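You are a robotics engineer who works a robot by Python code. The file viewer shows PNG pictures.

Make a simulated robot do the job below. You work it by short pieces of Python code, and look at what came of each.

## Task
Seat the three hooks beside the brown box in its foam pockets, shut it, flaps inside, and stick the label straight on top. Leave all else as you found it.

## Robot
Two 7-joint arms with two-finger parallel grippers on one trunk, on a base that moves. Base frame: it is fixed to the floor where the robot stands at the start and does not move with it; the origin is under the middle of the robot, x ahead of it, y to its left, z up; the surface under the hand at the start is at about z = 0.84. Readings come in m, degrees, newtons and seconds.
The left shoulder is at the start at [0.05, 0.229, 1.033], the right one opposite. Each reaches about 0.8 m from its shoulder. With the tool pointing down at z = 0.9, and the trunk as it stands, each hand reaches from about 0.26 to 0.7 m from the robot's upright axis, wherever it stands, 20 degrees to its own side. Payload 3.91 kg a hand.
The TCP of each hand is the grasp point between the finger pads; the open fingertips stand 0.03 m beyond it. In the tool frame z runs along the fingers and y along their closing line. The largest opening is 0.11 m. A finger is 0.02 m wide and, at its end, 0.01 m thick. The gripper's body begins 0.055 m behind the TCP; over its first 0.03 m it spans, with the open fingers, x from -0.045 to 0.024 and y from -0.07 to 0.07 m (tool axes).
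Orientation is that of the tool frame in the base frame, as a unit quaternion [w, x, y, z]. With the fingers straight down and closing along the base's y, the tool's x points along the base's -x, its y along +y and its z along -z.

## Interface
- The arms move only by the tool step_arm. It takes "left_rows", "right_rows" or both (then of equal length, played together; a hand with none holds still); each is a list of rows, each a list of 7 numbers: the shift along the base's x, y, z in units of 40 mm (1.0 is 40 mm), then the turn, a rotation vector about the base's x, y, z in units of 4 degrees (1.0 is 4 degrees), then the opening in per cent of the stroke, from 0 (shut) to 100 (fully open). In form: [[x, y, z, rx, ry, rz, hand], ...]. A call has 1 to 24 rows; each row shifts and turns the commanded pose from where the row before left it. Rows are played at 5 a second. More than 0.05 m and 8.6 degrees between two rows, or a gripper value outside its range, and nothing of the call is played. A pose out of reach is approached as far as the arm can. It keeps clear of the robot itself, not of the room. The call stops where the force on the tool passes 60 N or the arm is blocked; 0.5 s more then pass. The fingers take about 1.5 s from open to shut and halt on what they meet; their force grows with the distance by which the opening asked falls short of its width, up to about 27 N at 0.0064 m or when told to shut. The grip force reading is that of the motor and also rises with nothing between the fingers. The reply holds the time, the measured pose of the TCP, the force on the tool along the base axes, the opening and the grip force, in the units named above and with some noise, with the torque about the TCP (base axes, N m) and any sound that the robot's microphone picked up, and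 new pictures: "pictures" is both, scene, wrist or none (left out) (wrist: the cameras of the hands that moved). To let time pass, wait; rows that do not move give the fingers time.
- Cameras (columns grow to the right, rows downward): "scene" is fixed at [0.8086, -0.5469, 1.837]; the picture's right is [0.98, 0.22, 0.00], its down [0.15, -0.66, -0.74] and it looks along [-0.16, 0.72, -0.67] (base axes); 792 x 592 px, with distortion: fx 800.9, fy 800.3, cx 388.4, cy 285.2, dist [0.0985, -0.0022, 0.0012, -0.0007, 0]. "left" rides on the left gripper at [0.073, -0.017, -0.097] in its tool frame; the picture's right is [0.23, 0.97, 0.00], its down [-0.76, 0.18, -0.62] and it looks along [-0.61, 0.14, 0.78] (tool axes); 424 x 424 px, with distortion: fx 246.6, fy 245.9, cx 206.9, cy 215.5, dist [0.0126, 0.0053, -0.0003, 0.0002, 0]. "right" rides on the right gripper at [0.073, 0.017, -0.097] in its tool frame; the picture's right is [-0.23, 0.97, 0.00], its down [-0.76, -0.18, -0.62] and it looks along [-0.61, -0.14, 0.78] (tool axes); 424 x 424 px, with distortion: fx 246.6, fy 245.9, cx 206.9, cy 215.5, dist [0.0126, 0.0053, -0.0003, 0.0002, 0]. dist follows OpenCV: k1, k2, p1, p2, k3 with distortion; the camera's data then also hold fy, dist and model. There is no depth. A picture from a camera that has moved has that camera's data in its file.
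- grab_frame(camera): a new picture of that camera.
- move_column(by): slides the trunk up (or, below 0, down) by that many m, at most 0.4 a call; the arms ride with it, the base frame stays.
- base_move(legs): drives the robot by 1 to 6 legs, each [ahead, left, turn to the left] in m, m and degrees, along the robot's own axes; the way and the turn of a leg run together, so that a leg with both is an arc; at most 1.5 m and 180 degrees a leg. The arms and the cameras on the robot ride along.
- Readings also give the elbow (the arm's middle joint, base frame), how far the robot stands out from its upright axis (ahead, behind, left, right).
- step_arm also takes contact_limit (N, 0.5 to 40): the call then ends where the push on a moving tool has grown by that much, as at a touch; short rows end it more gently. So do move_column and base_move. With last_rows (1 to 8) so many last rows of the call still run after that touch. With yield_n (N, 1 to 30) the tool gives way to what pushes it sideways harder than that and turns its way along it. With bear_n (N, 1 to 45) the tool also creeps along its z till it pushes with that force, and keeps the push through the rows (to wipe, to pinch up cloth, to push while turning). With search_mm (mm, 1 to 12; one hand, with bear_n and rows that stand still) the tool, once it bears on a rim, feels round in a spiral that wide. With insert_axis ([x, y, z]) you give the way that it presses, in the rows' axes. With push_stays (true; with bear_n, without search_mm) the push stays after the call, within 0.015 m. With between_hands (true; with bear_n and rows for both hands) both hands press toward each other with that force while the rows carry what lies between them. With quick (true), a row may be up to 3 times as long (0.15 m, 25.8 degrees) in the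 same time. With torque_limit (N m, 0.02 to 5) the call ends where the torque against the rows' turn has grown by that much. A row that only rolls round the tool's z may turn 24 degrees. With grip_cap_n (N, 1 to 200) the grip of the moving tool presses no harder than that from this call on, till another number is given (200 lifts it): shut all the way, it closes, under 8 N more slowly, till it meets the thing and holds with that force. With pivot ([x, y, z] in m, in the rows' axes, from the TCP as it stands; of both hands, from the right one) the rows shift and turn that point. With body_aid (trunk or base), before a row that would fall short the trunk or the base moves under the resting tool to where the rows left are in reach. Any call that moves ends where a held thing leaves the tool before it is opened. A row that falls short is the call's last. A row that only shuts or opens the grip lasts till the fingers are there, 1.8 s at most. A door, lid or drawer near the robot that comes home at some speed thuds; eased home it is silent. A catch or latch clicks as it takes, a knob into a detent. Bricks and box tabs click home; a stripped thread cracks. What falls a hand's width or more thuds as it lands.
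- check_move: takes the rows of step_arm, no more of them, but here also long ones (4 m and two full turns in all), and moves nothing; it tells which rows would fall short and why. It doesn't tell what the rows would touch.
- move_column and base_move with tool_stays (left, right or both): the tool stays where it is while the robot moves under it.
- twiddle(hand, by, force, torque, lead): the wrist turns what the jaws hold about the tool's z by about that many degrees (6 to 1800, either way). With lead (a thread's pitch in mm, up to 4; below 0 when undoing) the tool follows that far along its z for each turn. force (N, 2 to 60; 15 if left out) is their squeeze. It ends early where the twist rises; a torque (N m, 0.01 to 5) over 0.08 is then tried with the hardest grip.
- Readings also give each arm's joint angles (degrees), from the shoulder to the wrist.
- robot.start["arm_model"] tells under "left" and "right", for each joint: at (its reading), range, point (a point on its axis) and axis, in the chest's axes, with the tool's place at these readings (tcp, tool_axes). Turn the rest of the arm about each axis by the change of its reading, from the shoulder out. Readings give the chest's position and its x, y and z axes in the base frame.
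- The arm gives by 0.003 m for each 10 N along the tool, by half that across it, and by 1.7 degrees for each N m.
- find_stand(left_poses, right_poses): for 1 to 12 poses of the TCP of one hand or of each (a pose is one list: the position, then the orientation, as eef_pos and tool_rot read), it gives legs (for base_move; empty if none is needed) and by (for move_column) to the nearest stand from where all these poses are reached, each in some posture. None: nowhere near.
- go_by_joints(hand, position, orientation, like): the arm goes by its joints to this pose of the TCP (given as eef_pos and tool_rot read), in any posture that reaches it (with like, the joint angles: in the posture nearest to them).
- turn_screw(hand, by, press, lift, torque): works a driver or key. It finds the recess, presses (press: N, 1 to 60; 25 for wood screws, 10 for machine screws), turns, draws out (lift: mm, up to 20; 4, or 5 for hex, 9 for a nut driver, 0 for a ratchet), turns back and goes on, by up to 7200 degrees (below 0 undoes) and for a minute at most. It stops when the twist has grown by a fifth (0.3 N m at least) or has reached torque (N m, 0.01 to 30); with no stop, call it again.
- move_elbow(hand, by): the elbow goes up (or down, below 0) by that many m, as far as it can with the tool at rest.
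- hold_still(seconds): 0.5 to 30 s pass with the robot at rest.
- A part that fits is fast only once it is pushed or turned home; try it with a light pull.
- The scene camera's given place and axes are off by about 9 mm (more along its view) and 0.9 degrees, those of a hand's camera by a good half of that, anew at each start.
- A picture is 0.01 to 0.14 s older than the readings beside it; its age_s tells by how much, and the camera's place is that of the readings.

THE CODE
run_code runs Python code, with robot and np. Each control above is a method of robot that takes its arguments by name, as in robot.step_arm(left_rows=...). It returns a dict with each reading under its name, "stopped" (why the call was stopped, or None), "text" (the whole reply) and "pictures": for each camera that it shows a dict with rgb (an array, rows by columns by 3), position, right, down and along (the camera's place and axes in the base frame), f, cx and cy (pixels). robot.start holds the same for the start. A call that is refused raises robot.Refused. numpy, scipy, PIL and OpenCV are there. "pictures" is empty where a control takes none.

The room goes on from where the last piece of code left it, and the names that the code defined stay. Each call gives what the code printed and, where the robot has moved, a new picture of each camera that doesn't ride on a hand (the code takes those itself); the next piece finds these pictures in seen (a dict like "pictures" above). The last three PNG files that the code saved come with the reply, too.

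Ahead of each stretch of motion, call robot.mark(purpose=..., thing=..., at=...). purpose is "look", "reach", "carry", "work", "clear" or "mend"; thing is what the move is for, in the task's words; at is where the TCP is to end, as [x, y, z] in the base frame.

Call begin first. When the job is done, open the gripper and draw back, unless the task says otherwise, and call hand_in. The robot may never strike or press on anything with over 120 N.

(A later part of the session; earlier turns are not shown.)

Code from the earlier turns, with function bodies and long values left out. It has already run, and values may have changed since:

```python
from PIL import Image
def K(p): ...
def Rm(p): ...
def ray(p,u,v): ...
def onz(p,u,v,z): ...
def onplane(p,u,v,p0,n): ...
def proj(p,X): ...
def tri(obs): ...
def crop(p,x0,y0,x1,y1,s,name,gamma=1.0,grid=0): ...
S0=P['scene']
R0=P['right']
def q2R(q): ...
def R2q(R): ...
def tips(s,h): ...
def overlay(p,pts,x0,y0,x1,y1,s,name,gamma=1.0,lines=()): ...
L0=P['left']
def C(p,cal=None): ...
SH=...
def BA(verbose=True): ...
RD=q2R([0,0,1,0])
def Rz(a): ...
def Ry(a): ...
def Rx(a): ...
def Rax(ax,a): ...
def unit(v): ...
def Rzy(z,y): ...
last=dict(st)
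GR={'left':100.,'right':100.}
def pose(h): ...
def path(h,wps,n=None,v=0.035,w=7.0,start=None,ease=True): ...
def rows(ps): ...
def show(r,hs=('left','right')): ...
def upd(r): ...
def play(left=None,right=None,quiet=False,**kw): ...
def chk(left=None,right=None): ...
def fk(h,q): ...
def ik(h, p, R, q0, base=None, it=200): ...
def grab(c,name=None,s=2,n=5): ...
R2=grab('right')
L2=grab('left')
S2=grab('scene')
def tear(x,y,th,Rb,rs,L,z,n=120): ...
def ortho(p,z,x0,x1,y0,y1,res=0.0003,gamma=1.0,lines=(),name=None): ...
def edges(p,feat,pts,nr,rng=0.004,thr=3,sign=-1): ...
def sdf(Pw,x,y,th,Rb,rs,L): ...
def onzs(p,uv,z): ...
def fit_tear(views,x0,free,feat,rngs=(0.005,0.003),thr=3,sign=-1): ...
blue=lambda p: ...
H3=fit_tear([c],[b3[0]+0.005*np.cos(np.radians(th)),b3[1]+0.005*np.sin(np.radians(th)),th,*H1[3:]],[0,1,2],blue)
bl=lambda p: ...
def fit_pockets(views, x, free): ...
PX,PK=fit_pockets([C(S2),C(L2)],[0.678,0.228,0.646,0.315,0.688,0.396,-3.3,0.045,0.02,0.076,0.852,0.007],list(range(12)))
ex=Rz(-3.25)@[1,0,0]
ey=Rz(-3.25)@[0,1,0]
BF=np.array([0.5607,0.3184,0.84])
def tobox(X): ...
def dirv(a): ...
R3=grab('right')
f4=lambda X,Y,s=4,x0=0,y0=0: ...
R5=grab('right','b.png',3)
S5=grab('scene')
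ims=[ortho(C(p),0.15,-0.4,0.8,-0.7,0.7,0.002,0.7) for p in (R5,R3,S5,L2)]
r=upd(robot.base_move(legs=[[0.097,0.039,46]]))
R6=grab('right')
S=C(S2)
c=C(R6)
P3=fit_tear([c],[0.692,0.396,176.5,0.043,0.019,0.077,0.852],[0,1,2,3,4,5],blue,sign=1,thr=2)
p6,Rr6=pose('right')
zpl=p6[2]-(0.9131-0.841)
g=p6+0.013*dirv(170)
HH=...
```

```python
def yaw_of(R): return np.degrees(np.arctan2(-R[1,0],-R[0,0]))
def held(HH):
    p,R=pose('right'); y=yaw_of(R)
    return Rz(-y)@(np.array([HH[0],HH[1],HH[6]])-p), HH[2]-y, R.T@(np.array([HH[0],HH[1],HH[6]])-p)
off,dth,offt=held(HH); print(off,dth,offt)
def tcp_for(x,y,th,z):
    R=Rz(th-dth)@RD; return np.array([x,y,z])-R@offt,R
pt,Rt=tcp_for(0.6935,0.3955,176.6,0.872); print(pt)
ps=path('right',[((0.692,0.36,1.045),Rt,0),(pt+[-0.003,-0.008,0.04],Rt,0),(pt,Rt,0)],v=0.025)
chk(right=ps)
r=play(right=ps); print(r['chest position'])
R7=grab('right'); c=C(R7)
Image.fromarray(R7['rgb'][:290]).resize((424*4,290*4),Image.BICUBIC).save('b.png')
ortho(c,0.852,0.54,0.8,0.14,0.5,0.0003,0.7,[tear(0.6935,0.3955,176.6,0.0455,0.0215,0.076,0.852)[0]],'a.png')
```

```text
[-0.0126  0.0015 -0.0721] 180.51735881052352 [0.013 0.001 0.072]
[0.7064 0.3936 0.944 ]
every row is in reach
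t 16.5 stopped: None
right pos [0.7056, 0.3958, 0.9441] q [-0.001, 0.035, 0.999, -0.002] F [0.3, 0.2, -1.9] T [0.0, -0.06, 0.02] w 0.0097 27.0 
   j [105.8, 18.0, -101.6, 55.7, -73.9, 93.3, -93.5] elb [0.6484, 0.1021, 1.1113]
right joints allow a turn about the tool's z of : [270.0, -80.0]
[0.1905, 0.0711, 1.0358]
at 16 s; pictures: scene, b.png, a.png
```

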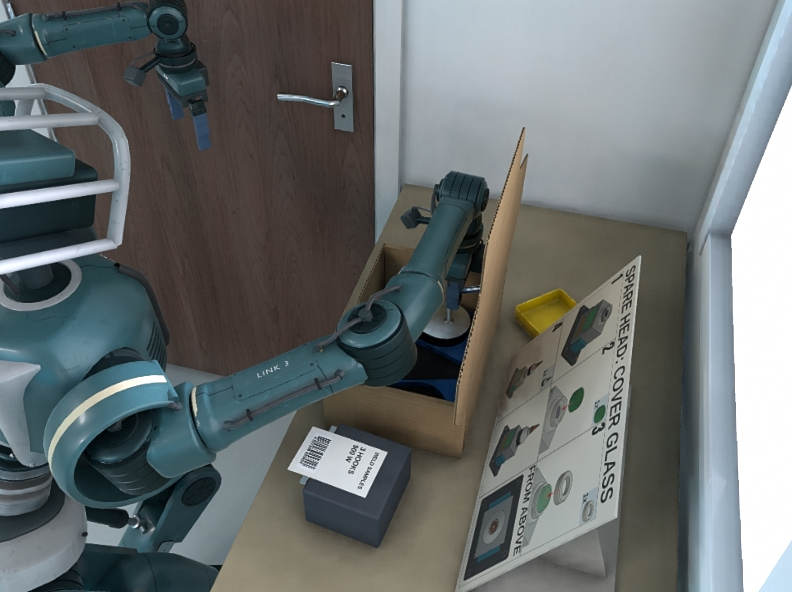

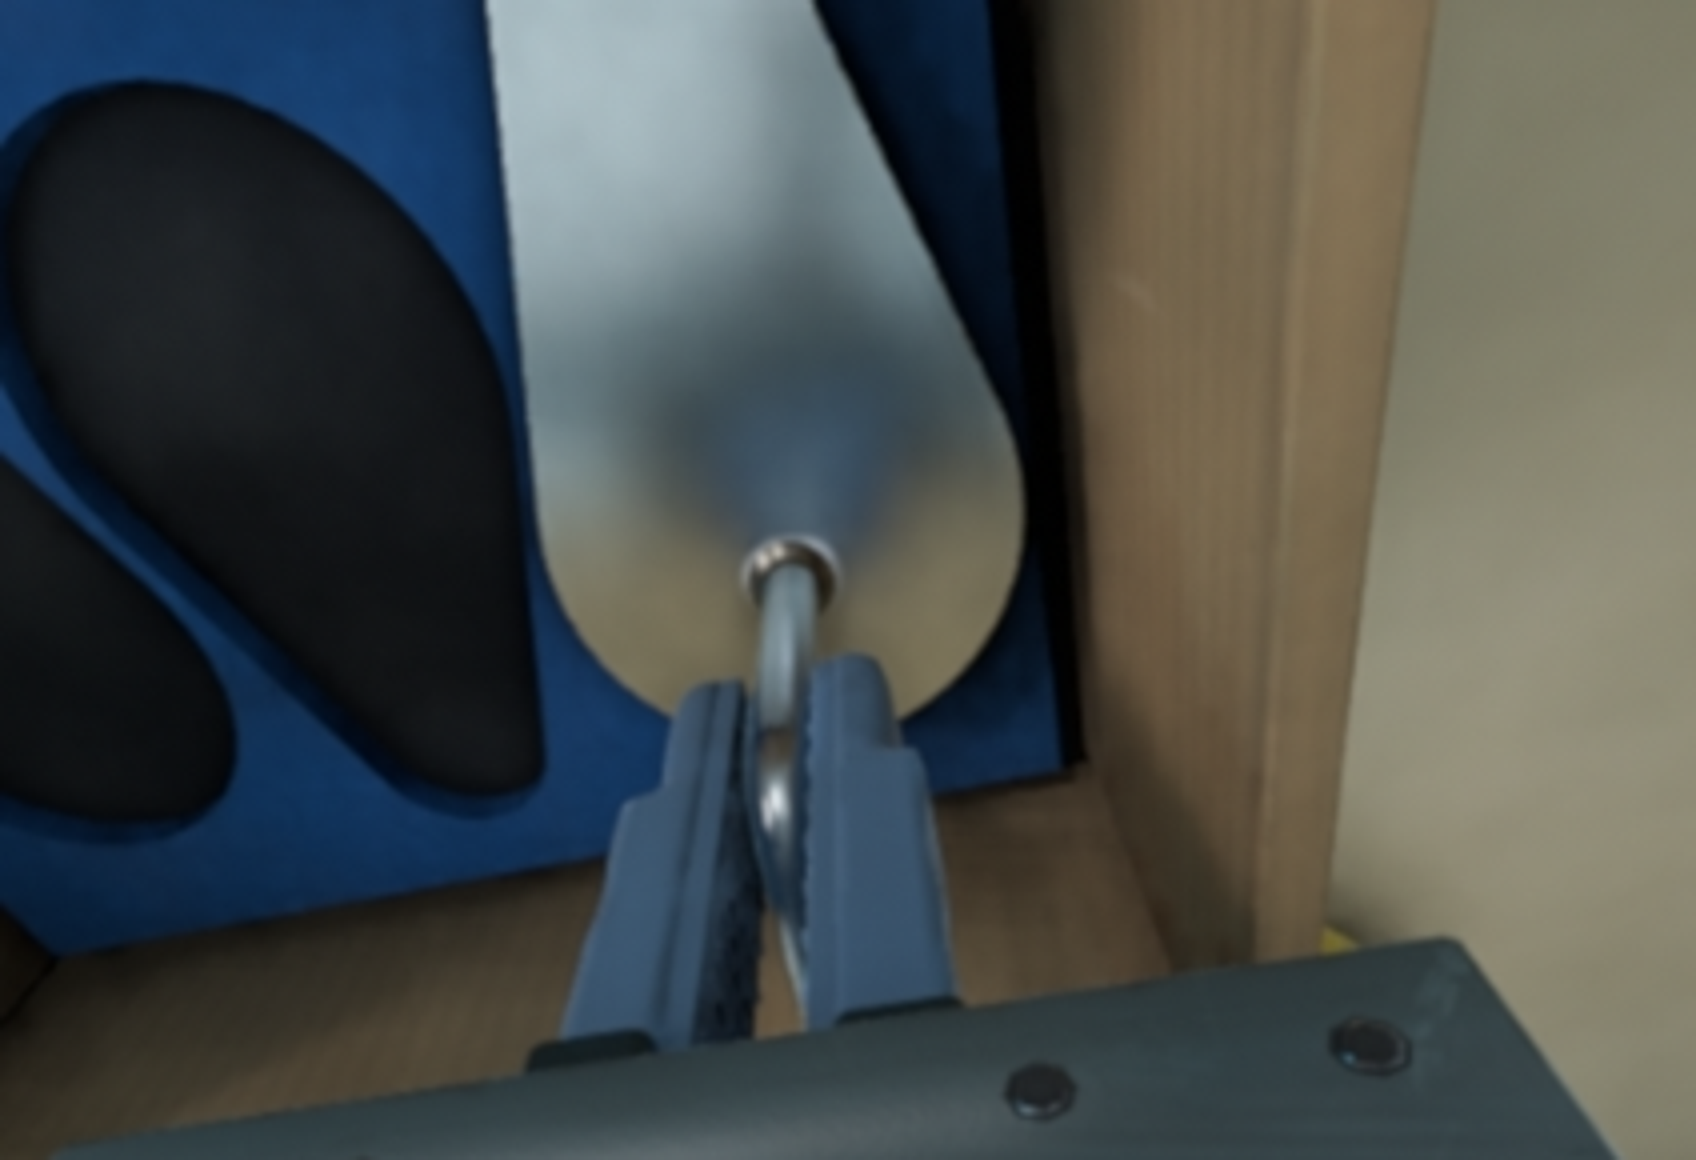

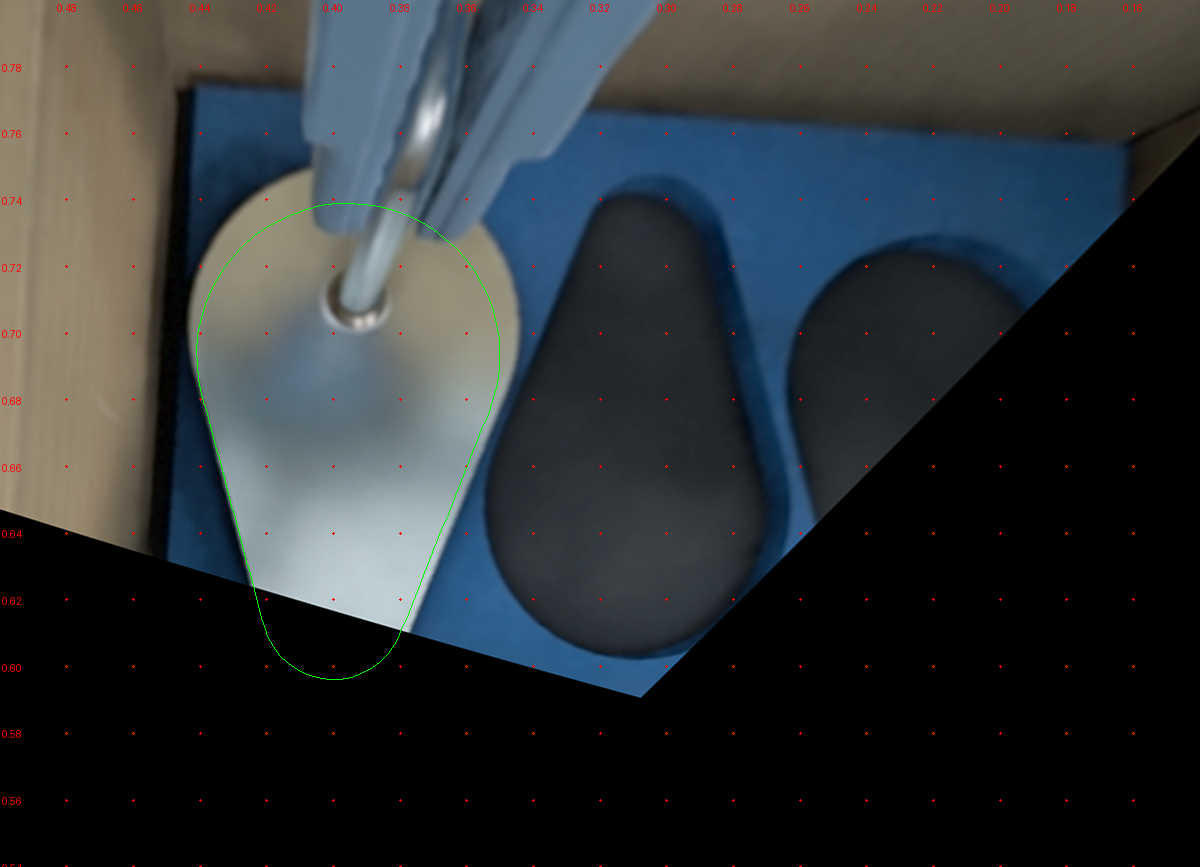

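```python
lum=lambda p:p['rgb'][...,0].astype(float)*.6+p['rgb'][...,1]*.4
p7,R7r=pose('right')
HH7=fit_tear([c],[0.693,0.397,176.6,0.0441,0.0199,0.0761,p7[2]-0.072],[0,1,2],lum)
d=np.array([0.695-HH7[0],0.3947-HH7[1],0]); print(d)
Rt=Rz(176.6-HH7[2])@Rz(yaw_of(R7r))@RD
ps=path('right',[(p7+d+[0,0,-0.012],Rt,0),(p7+d+[0,0,-0.032],Rt,0)],v=0.004,ease=False)
r=play(right=ps,contact_limit=5); print(r['text'][:300])
R8=grab('right'); c=C(R8)
crop(R8,0,0,424,290,4,'b.png',0.6)
```

```text
[  0.6934   0.3972 176.5393   0.0441   0.0199   0.0761   0.8721] [81] med 0.16
[ 0.0016 -0.0025  0.    ]
t 18.3 stopped: stopped in row 7 (right hand): the force on the tool changed by as much as was asked; the commanded pose now lies on the row's line, as far along as the tool got
right pos [0.7089, 0.3915, 0.9292] q [-0.002, 0.035, 0.999, 0.002] F [-0.8, 0.1, -1.4] T [-0.02, -0.04, 0.0] w 0.0097 26.6 
   j [104.6, 19.6, -101.7, 58.0, -74.7, 91.4, -93.0] elb [0.6506, 0.0952, 1.1059]
right joints allow a turn about the tool's z of : [270.0, -80.0]
stopped in row 7 (right hand) : the force on the tool changed by as much as was asked; the commanded pose now lies on the row's line, as far along as the tool got
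time: 18.3
left_eef_pos: [0.174, 0.6155, 1.0569]
left_tool_rot: [0.0, -0.39, 0.921, 0.0]
left_contact_force: [-1.5, -0.5, 0.3]
left_wrist_torque: [0.01, -0.02, -0.03]
left_gripper_width: 0.1102
left_finger_force: 0.0
left_joint angles: [-10.4, 122.2, 26.2, 99.9, 123.7, -96.4, 22.3]
left_elbow: [-0.0
at 18 s; pictures: scene, b.png
```

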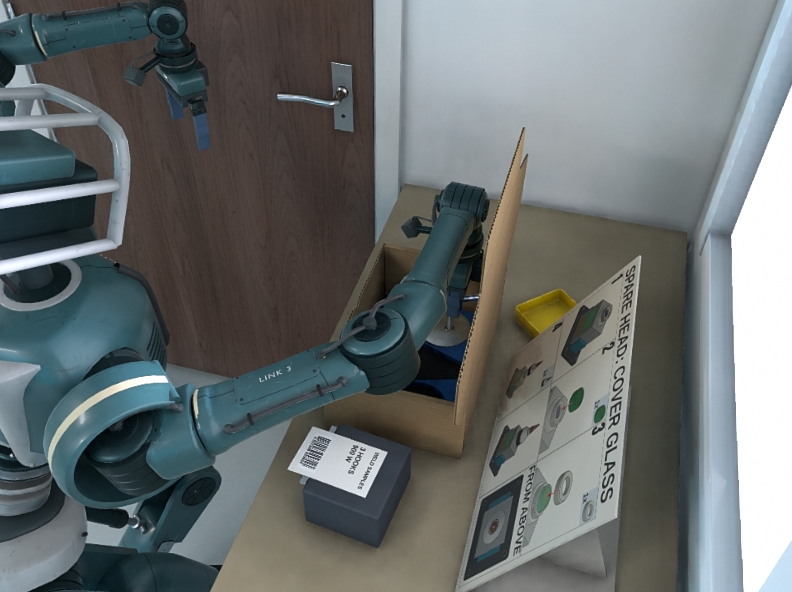

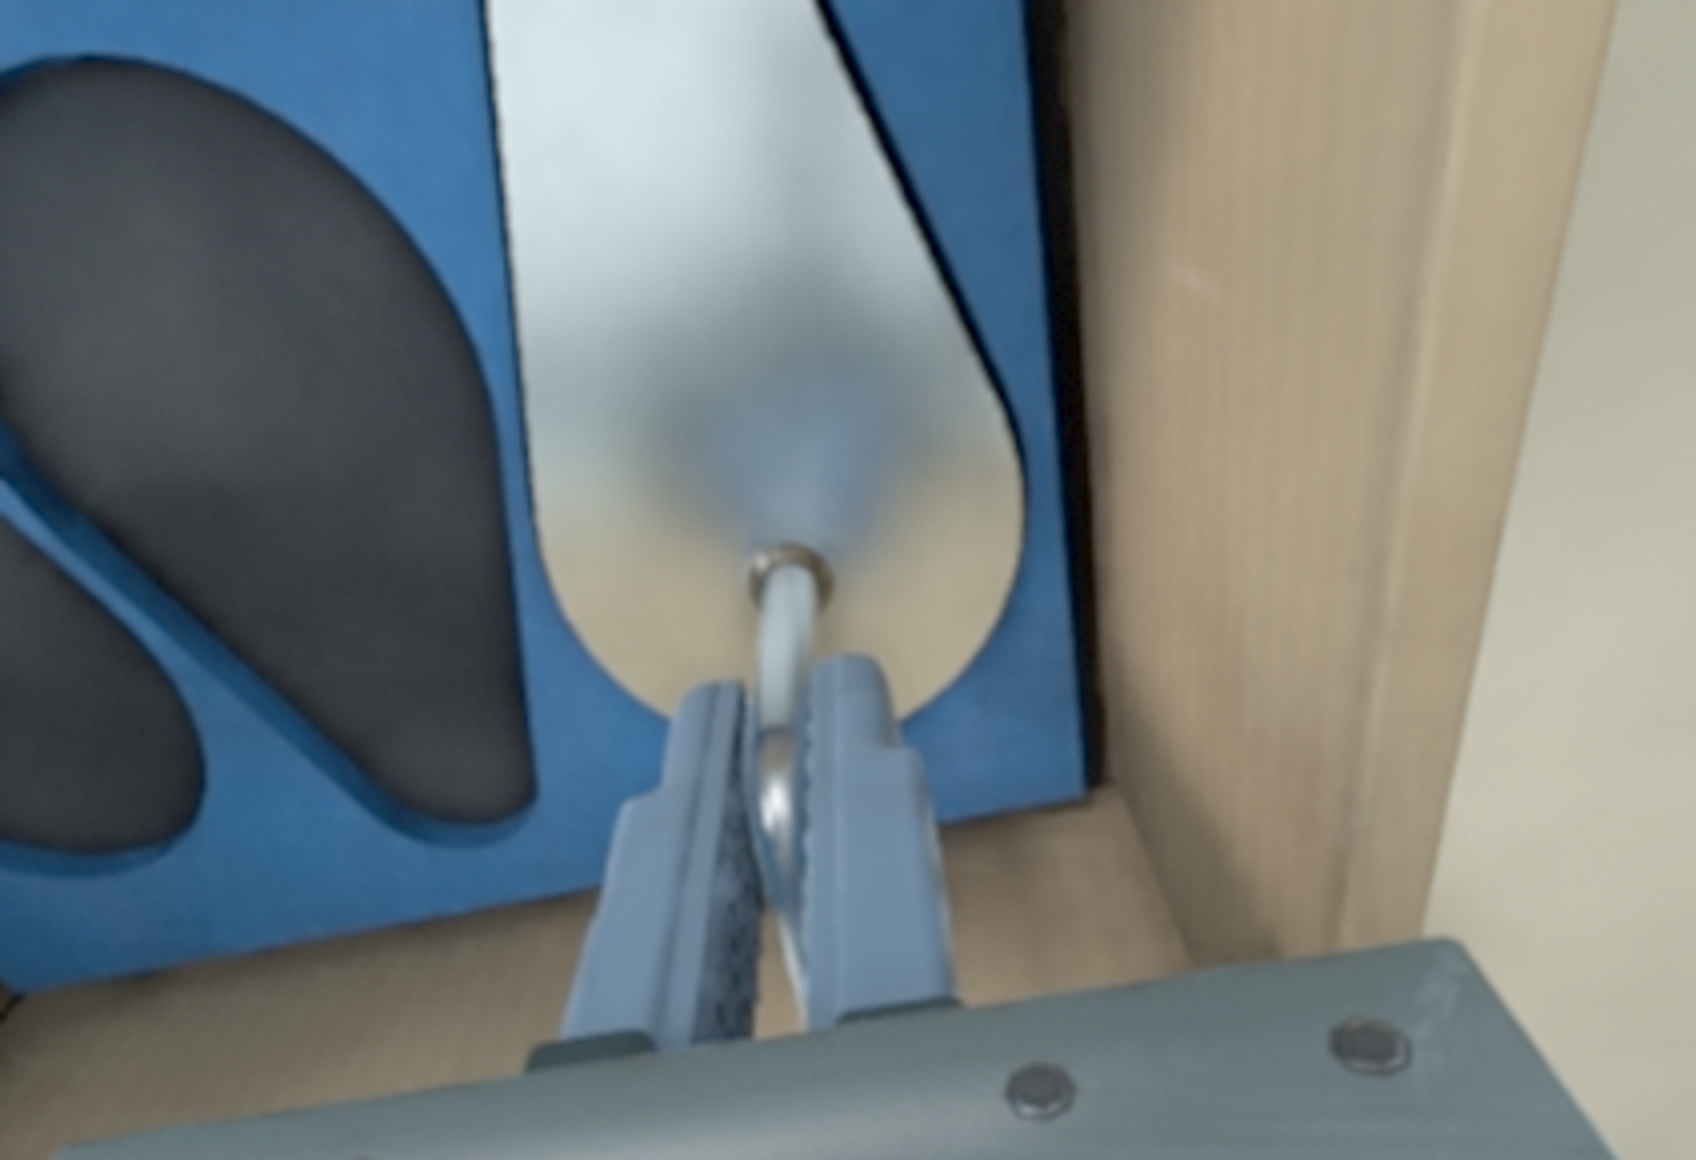

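```python
SH['foamBL']=[(R6,*f4(1409,624),.8),(R7,*f4(1061,769),.6),(R8,*f4(1087,796),.6)]
SH['foamBR']=[(R7,*f4(54,958),1),(R8,*f4(20,996),1)]
SH['wBLo']=[(R6,*f4(1665,800),3)]; SH.pop('wBLo')
print(tri([(C(o[0]),o[1],o[2]) for o in SH['foamBL']]))
for z in (0.852,0.854,0.856):
    print(z,[onz(C(o[0]),o[1],o[2],z)[:2] for o in SH['foamBL']])
p8,R8r=pose('right')
HH8=fit_tear([c],[0.696,0.393,176.6,0.0441,0.0199,0.0761,p8[2]-0.072],[0,1,2],lum)
zf=0.8545
a=ortho(C(R6),zf,0.58,0.79,0.29,0.46,0.0002,0.6,[tear(*HH8)[0]]);b=ortho(c,zf,0.58,0.79,0.29,0.46,0.0002,0.6,[tear(*HH8)[0]])
Image.fromarray(np.hstack([a,b])).save('a.png')
```

```text
(array([0.7737, 0.4411, 0.8523]), [array([-0.4401, -0.7425]), array([ 0.1686, -0.1759]), array([0.3517, 1.3684])])
0.852 [array([0.7753, 0.4417]), array([0.7741, 0.4409]), array([0.7723, 0.441 ])]
0.854 [array([0.7739, 0.4409]), array([0.7726, 0.4408]), array([0.7708, 0.4408])]
0.856 [array([0.7725, 0.4401]), array([0.7712, 0.4406]), array([0.7692, 0.4405])]
[  0.6948   0.3938 176.3633   0.0441   0.0199   0.0761   0.8572] [80] med 0.03
at 18 s; pictures: a.png
```

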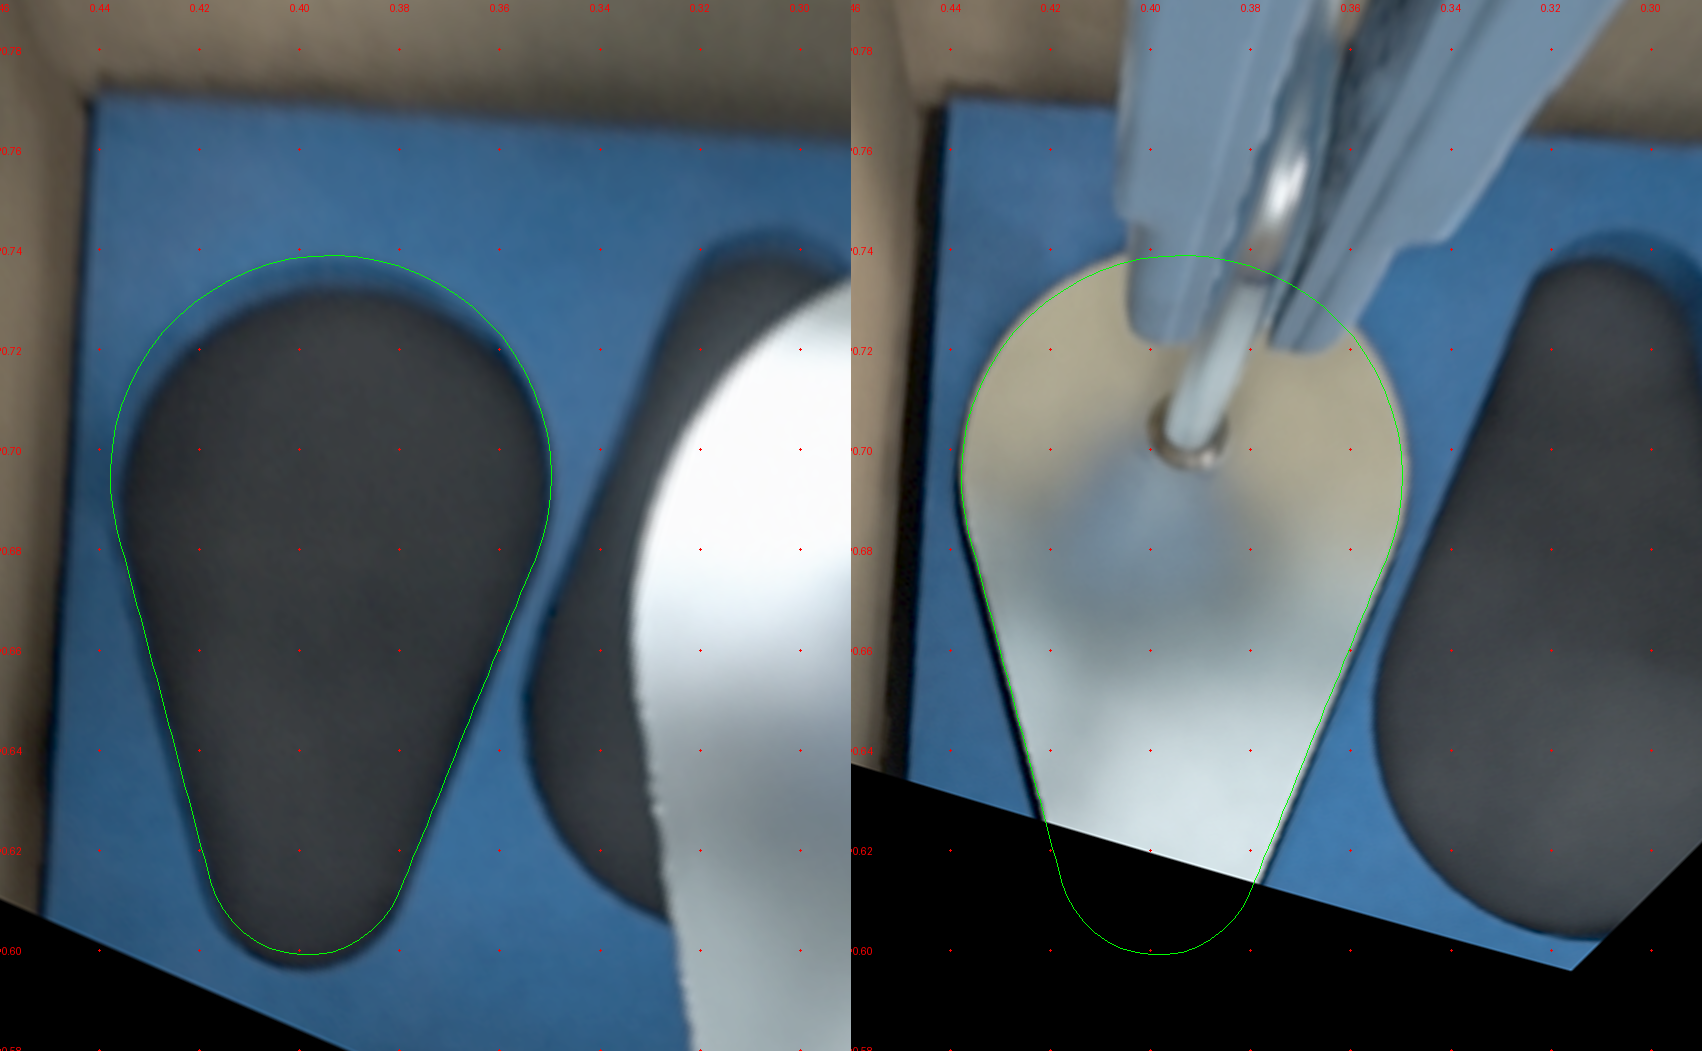

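```python
def rel(h,ds,g=None,**kw):
    rr=[[d[0]/.04,d[1]/.04,d[2]/.04,*(np.array(d[3:6])/4 if len(d)>3 else (0,0,0)),GR[h] if g is None else g] for d in ds]
    rr=[[float(a) for a in x] for x in rr]
    r=upd(robot.step_arm(**{h+'_rows':rr},**kw)); GR[h]=rr[-1][6]; show(r,[h]); return r
r=rel('right',[(-0.0024,0.0006,0),(0,0,-0.001)]+[(0,0,-0.003)]*4,contact_limit=8)
R9=grab('right'); c=C(R9)
p9,_=pose('right');HH9=fit_tear([c],[0.693,0.394,176.6,0.0441,0.0199,0.0761,p9[2]-0.072],[0,1,2],lum)
crop(R9,0,0,424,290,4,'b.png',0.6)
```

```text
t 19.9 stopped: None
right pos [0.7051, 0.3931, 0.9203] q [-0.003, 0.035, 0.999, 0.001] F [0.4, 0.4, 5.0] T [-0.1, 0.13, 0.01] w 0.0097 26.7 
   j [103.7, 19.7, -101.8, 58.7, -75.0, 90.6, -92.4] elb [0.6524, 0.0957, 1.101]
right joints allow a turn about the tool's z of : [270.0, -80.0]
[  0.6933   0.3942 176.2673   0.0441   0.0199   0.0761   0.8483] [80] med 0.16
at 20 s; pictures: scene, b.png
```

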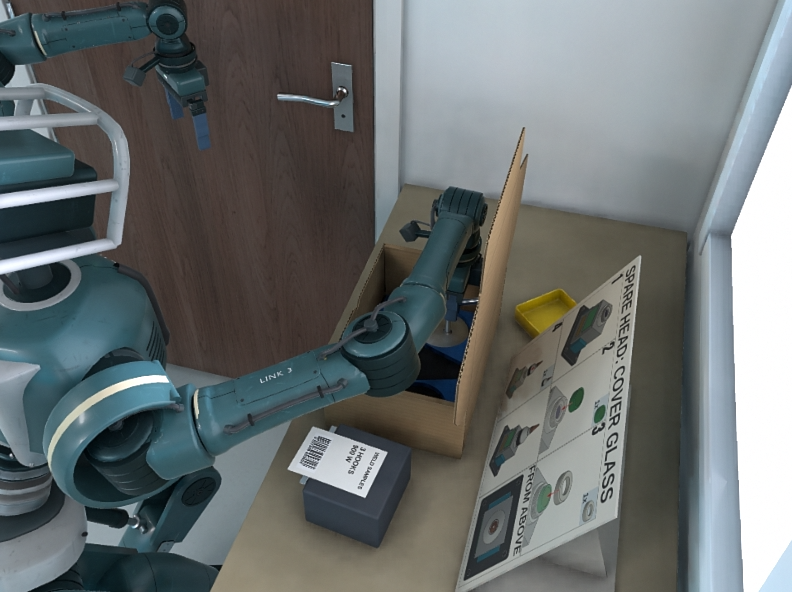

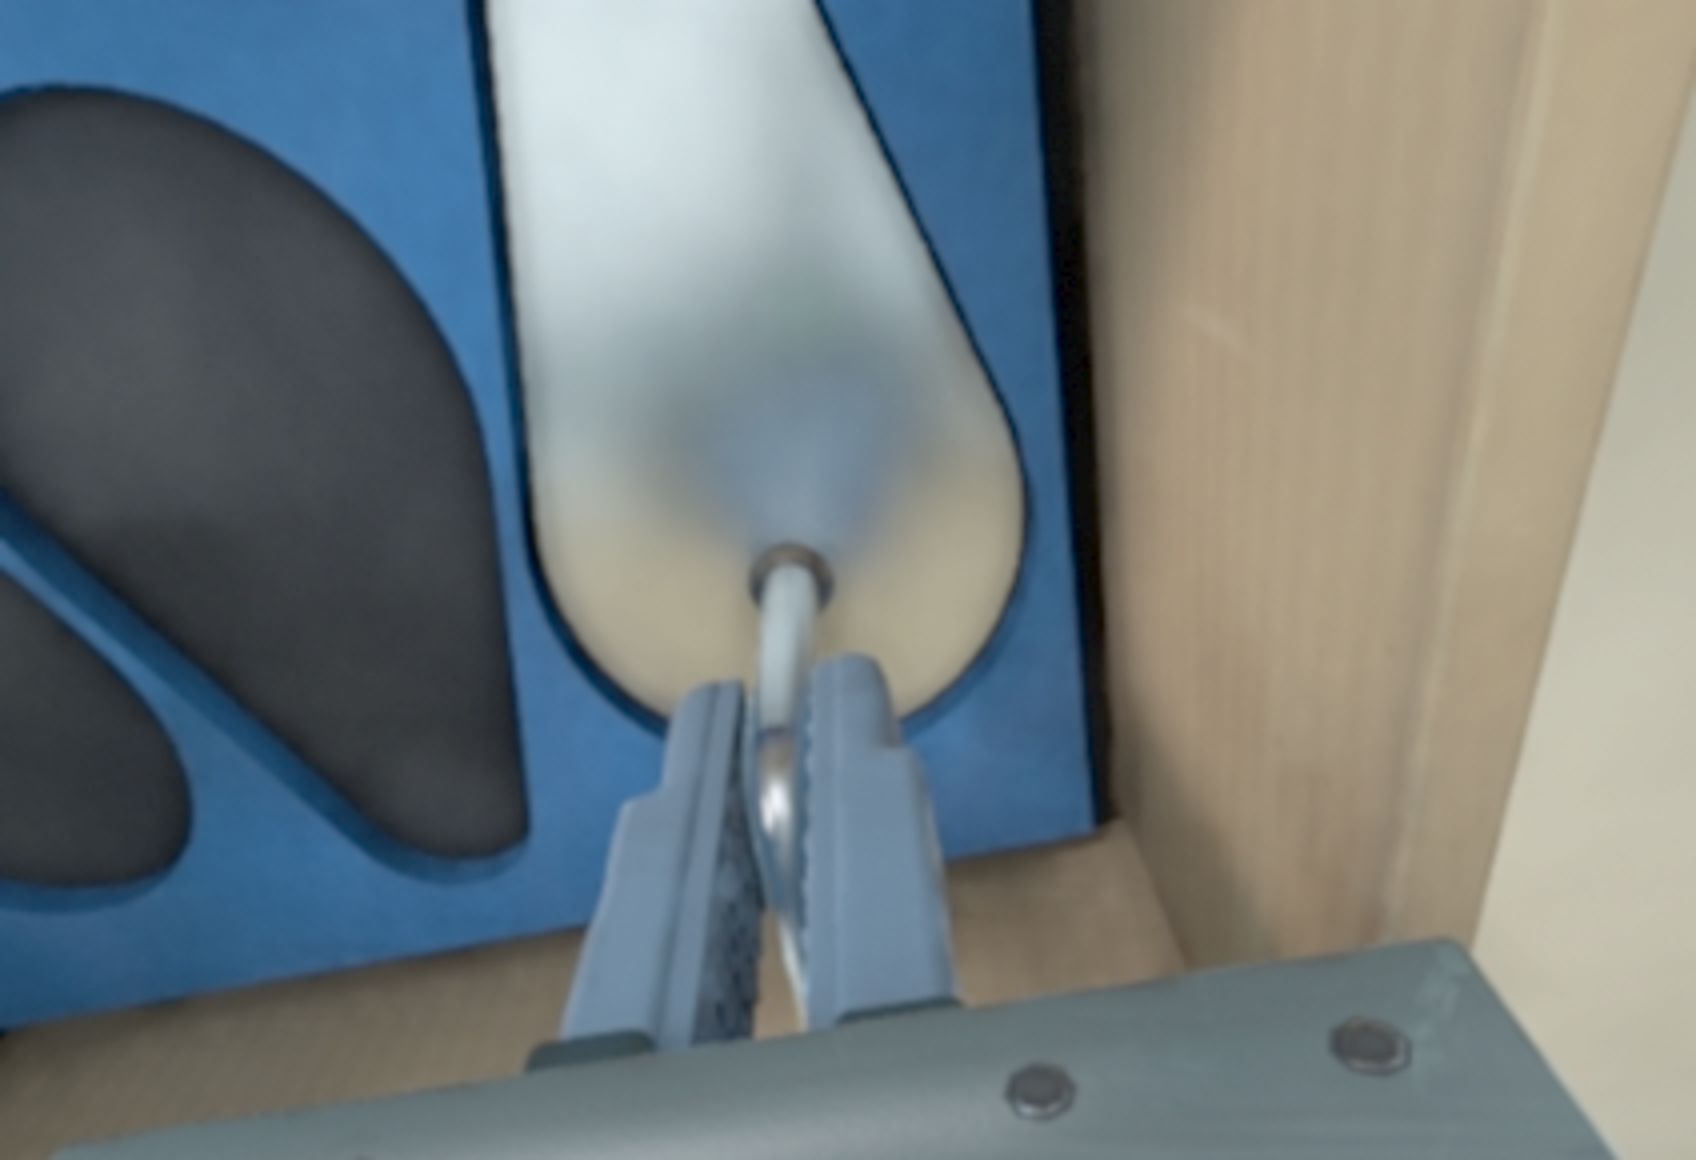

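```python
robot.mark(purpose='clear',thing='first hook',at=[0.705,0.393,1.08])
r=rel('right',[(0,0,0)],g=32)
r=upd(robot.move_column(by=0.16)); show(r); print(r['chest position'],r['trunk travel left (down, up)'])
R10=grab('right'); c=C(R10)
crop(R10,0,0,424,290,4,'b.png',0.7)
ortho(c,zf,0.54,0.8,0.14,0.5,0.0003,0.7,[],'a.png')
```

```text
t 21.5 stopped: None
right pos [0.7051, 0.3931, 0.9205] q [-0.003, 0.035, 0.999, 0.0] F [0.4, -0.1, -0.7] T [0.02, -0.01, -0.02] w 0.0357 0.1 
   j [103.7, 19.7, -101.8, 58.7, -75.0, 90.7, -92.4] elb [0.6505, 0.0973, 1.1023]
left_mean force : [-0.08, 0.02, 0.0]
right_mean force : [-0.11, -0.05, -0.42]
right joints allow a turn about the tool's z of : [270.0, -80.0]
t 24.0 stopped: None
left pos [0.1751, 0.6162, 1.2153] q [0.0, -0.39, 0.921, 0.0] F [0.1, -0.1, 0.1] T [0.0, 0.02, -0.03] w 0.1102 0.1 
   j [-10.4, 122.0, 26.2, 99.9, 123.6, -96.5, 22.4] elb [-0.0918, 0.4815, 1.3625]
right pos [0.7052, 0.3935, 1.0793] q [-0.003, 0.035, 0.999, 0.0] F [0.0, 0.1, 0.4] T [0.0, -0.02, -0.02] w 0.0357 0.1 
   j [103.6, 19.7, -101.6, 58.8, -75.2, 90.7, -92.3] elb [0.6544, 0.0986, 1.2625]
[0.1897, 0.0707, 1.1951] [-0.415, 0.088]
at 24 s; pictures: scene, b.png, a.png
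```

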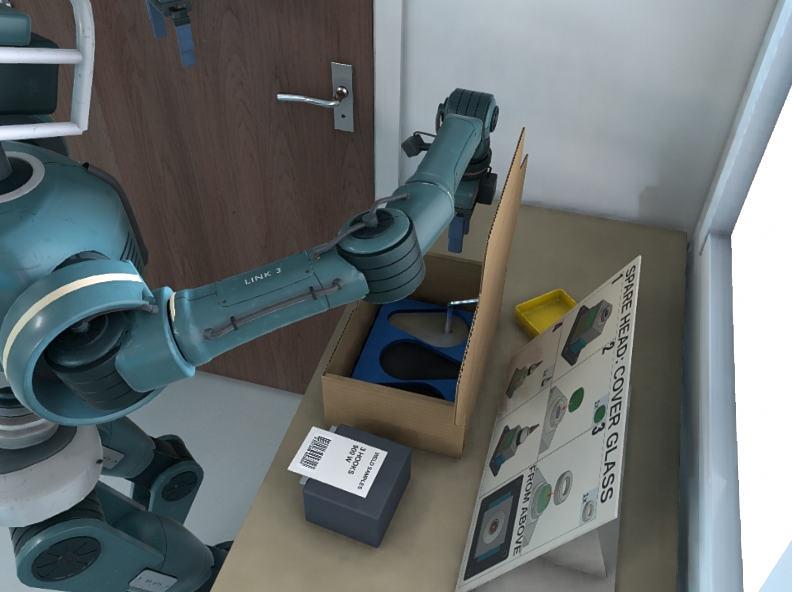

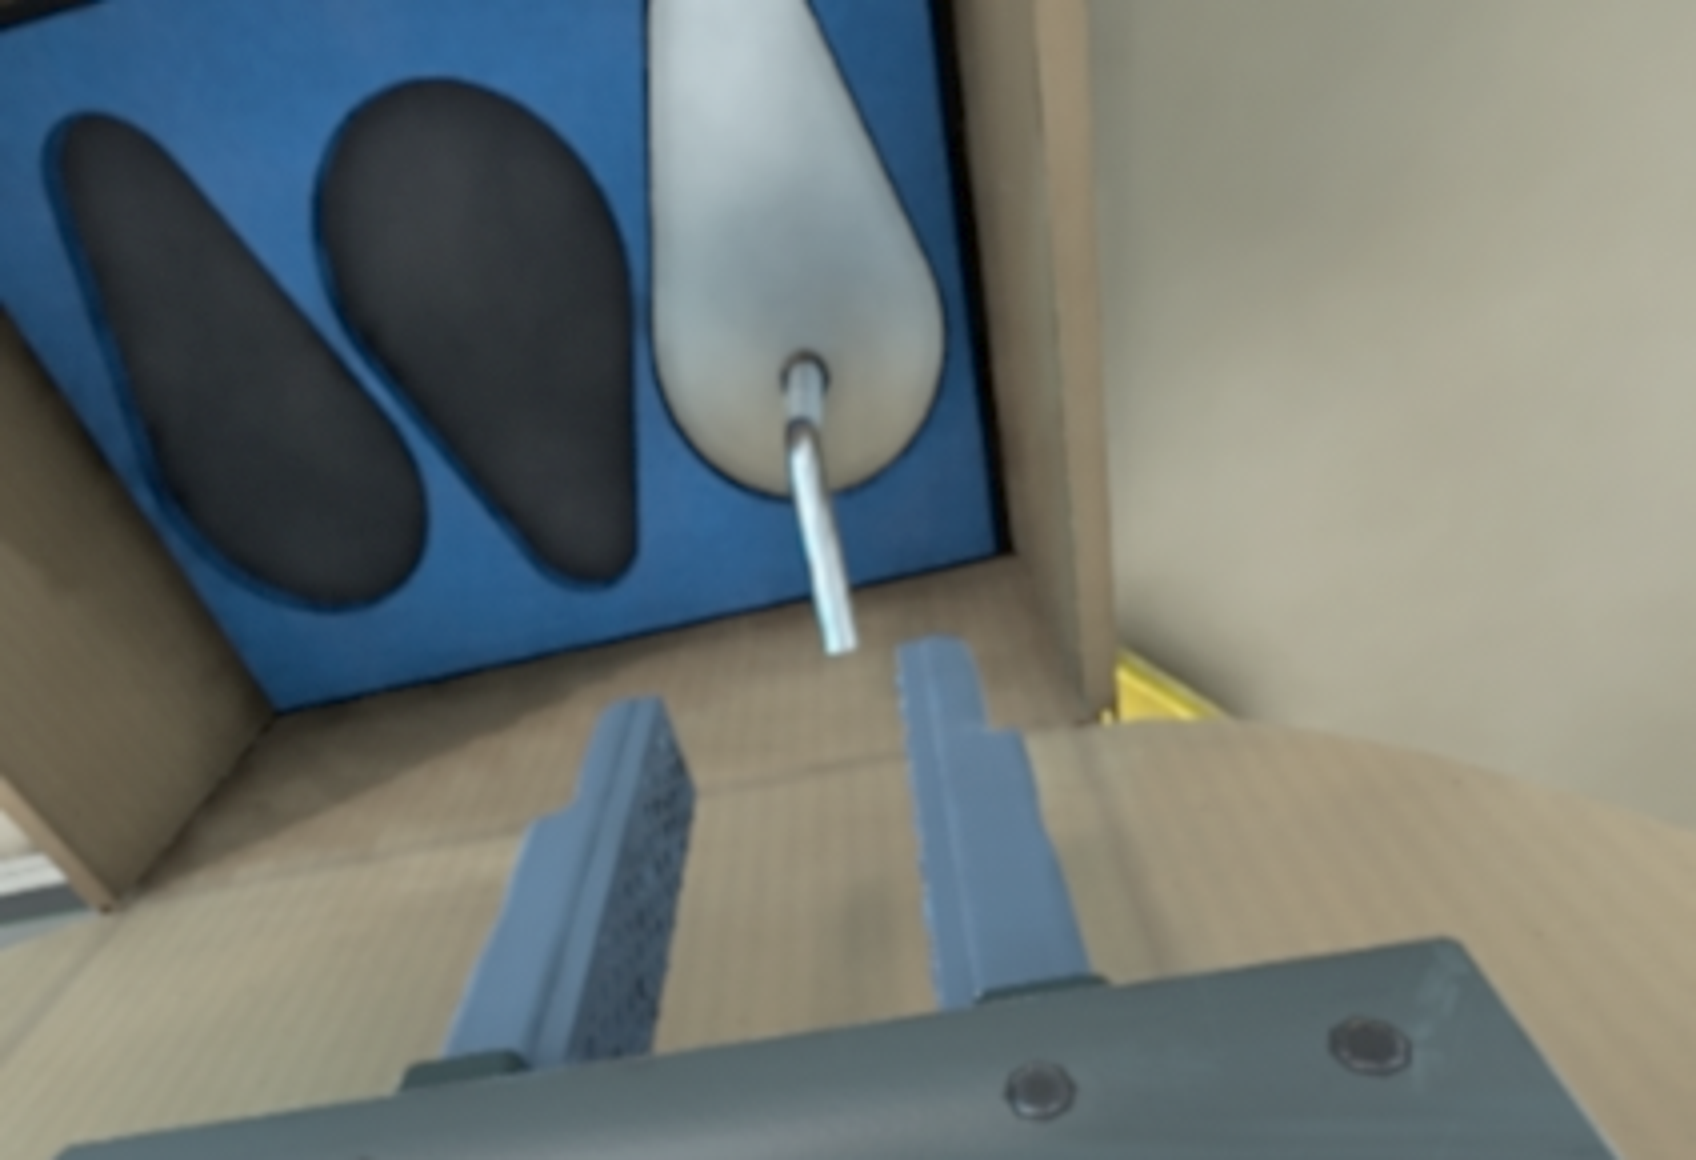

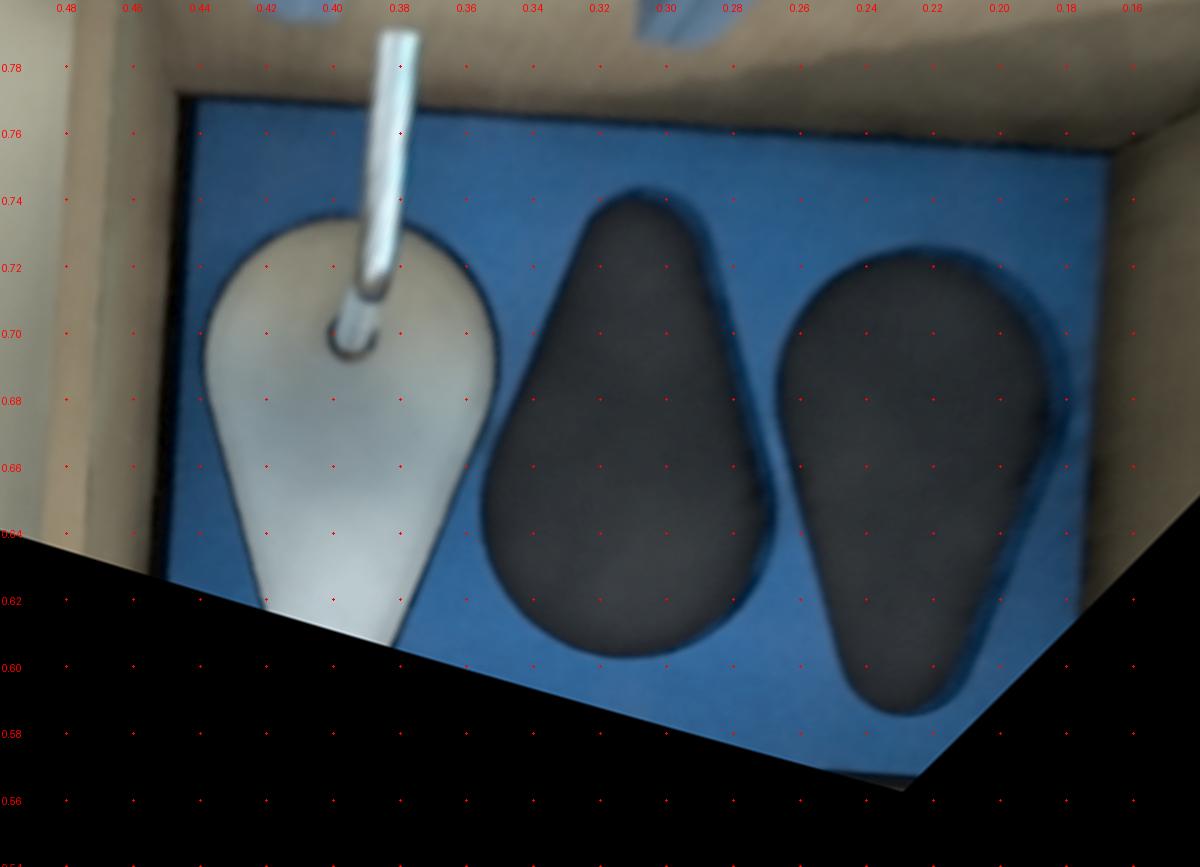

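```python
lb=lambda p:np.log(p['rgb'][...,2].astype(float)+5)*60
Q2=fit_tear([c],[0.6475,0.3108,-3.4,0.045,0.021,0.076,zf],[0,1,2,3,4,5],blue,rngs=(0.002,0.002),sign=1,thr=1.5)
Q1=fit_tear([c],[0.682,0.2225,176.6,0.045,0.021,0.076,zf],[0,1,2,3,4,5],blue,rngs=(0.002,0.002),sign=1,thr=1.5)
Q3=fit_tear([c],[0.693,0.394,176.6,0.0441,0.0199,0.0761,0.848],[0,1,2],lum)
for p in (R7,R8,R9): fit_tear([C(p)],Q2,[0,1,2],blue,rngs=(0.003,0.002),sign=1,thr=1.5)
LP=BF+0.2095*ex
for X,Y in [(1085,730),(1230,722),(1400,747),(1550,785),(1690,830),(1175,960),(105,915),(0,1068),(0,948)]:
    print(tobox(onplane(c,*f4(X,Y),LP,ex)))
print('scene flap',[tobox(onplane(S,u,v,LP+0.0015*ex,ex)) for u,v in [(527,153.5),(457.5,381),(454.5,423)]])
print('wall',[tobox(onz(c,*f4(X,Y),0.9575)) for X,Y in [(1035,5),(1087,5),(1080,700),(1113,700),(100,905),(118,900)]])
c2=C(R2); print(onz(c2,40.8,204,0.841),onz(c2,42,239.7,0.932),onz(c2,17.5,231,0.906))
th3=-96; g3=np.array([0.776,-0.455,0.92])-0.005*dirv(th3); Rg3=Rz(th3)@RD
ps=path('right',[((0.655,0.2,1.08),Rz(-20)@RD,36),((0.69,-0.1,1.09),Rz(-55)@RD,36),((0.775,-0.36,1.06),Rz(-90)@RD,36),(g3+[0.002,0.02,0.11],Rg3,36)],v=0.042)
print(len(ps));chk(right=ps)
q=last['right_joint angles']
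for p,R,g in ps[::2]:
    q,e,el=ik('right',p,R,q); print(p,q.round(),round(e,4),el)
```

```text
[ 0.6472  0.3115 -3.7493  0.0448  0.0209  0.0757  0.8545] [114] med 0.1
[  0.6815   0.2231 176.2308   0.0448   0.021    0.0756   0.8545] [114] med 0.09
[  0.6921   0.3946 176.3039   0.0441   0.0199   0.0761   0.848 ] [93] med 0.13
[ 0.6502  0.3103 -3.7775  0.0448  0.0209  0.0757  0.8545] [91] med 0.16
[ 0.6476  0.3109 -3.7897  0.0448  0.0209  0.0757  0.8545] [97] med 0.1
[ 0.6486  0.311  -3.8267  0.0448  0.0209  0.0757  0.8545] [94] med 0.18
[0.2095 0.1417 0.1223]
[0.2095 0.1754 0.1317]
[0.2095 0.2053 0.1546]
[0.2095 0.2246 0.1766]
[0.2095 0.2381 0.1962]
[0.2095 0.1415 0.2079]
[ 0.2095 -0.1542  0.117 ]
[ 0.2095 -0.1447  0.1782]
[ 0.2095 -0.1857  0.1237]
scene flap [array([0.211 , 0.244 , 0.2756]), array([ 0.211 , -0.2636,  0.299 ]), array([ 0.211 , -0.2579,  0.2152])]
wall [array([0.0642, 0.1441, 0.1175]), array([0.0664, 0.1528, 0.1175]), array([0.2032, 0.1419, 0.1175]), array([0.2052, 0.1502, 0.1175]), array([ 0.2053, -0.1524,  0.1175]), array([ 0.2048, -0.1459,  0.1175])]
[ 0.7755 -0.4581  0.841 ] [ 0.7778 -0.4053  0.932 ] [ 0.775  -0.4563  0.906 ]
24
every row is in reach
[0.7052 0.3935 1.0793] [ 103.   19. -102.   58.  -75.   91.  -93.] 0.0 [0.6501 0.0981 1.2602]
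[0.6896 0.3545 1.0793] [ 106.   28. -102.   73.  -75.   90.  -83.] 0.0001 [0.669  0.0545 1.2667]
[0.6646 0.276  1.0796] [ 109.   43. -103.   96.  -76.   89.  -69.] 0.0 [ 0.686  -0.0241  1.2712]
[0.655  0.1967 1.08  ] [ 113.   57. -104.  112.  -76.   90.  -60.] 0.0 [ 0.685  -0.1024  1.2636]
[0.6588 0.1162 1.0822] [ 117.   73. -105.  122.  -77.   95.  -55.] 0.0001 [ 0.6643 -0.1829  1.2409]
[0.6681 0.0347 1.0859] [ 121.   90. -104.  127.  -79.  104.  -56.] 0.0 [ 0.6229 -0.2532  1.2019]
[ 0.6807 -0.0462  1.0892] [110. 105. -89. 127. -81. 110. -61.] 0.0 [ 0.5667 -0.3042  1.1749]
[ 0.6957 -0.1254  1.0897] [102. 116. -80. 122. -83. 110. -69.] 0.0001 [ 0.5096 -0.3365  1.1735]
[ 0.7238 -0.203   1.0847] [100. 122. -79. 111. -88. 110. -77.] 0.0 [ 0.4805 -0.3474  1.1728]
[ 0.7554 -0.2795  1.0748] [ 99. 123. -80.  96. -93. 108. -83.] 0.0001 [ 0.4768 -0.3487  1.1748]
[ 0.7746 -0.3553  1.061 ] [ 98. 122. -81.  79. -97. 105. -88.] 0.0 [ 0.483 -0.347  1.178]
[ 0.7784 -0.4189  1.0357] [ 98. 120. -84.  64. -99. 100. -96.] 0.0 [ 0.491  -0.3442  1.1778]
at 24 s; pictures: scene
```

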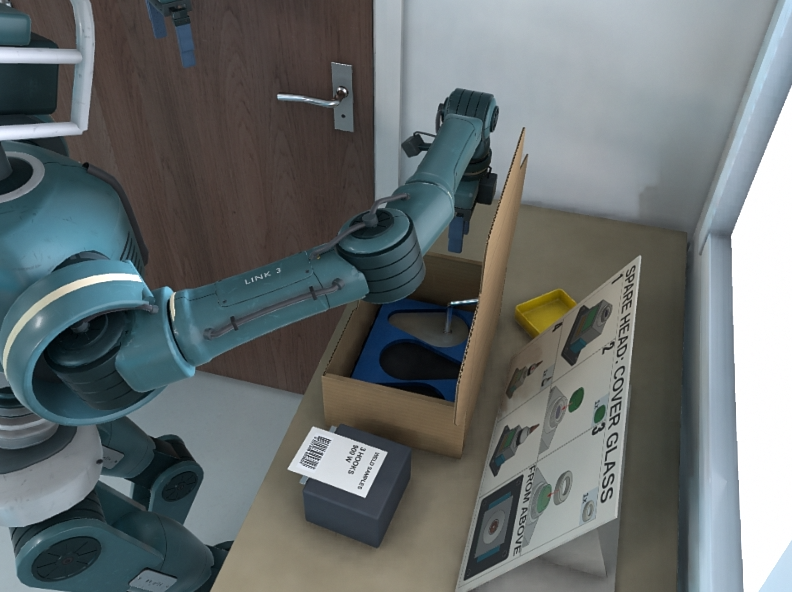

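```python
robot.mark(purpose='reach',thing='second hook',at=g3.tolist())
r=play(right=ps); print(r['chest position'])
R11=grab('right'); c=C(R11)
overlay(c,[[0.7755,-0.4581,0.841],[0.7778,-0.4053,0.932],[0.775,-0.4563,0.906]],0,0,424,290,4,'a.png',lines=[tear(*H3)[0]])
```

```text
t 29.1 stopped: None
right pos [0.7779, -0.4314, 1.0319] q [-0.002, 0.743, 0.669, 0.002] F [-0.3, 0.1, 0.1] T [0.01, -0.03, -0.02] w 0.0388 0.1 
   j [80.8, 120.8, -84.5, 61.6, -84.6, 90.2, -97.1] elb [0.4916, -0.3469, 1.2181]
right joints allow a turn about the tool's z of : [270.0, -70.0]
[0.1894, 0.0721, 1.1942]
at 29 s; pictures: scene, a.png
```

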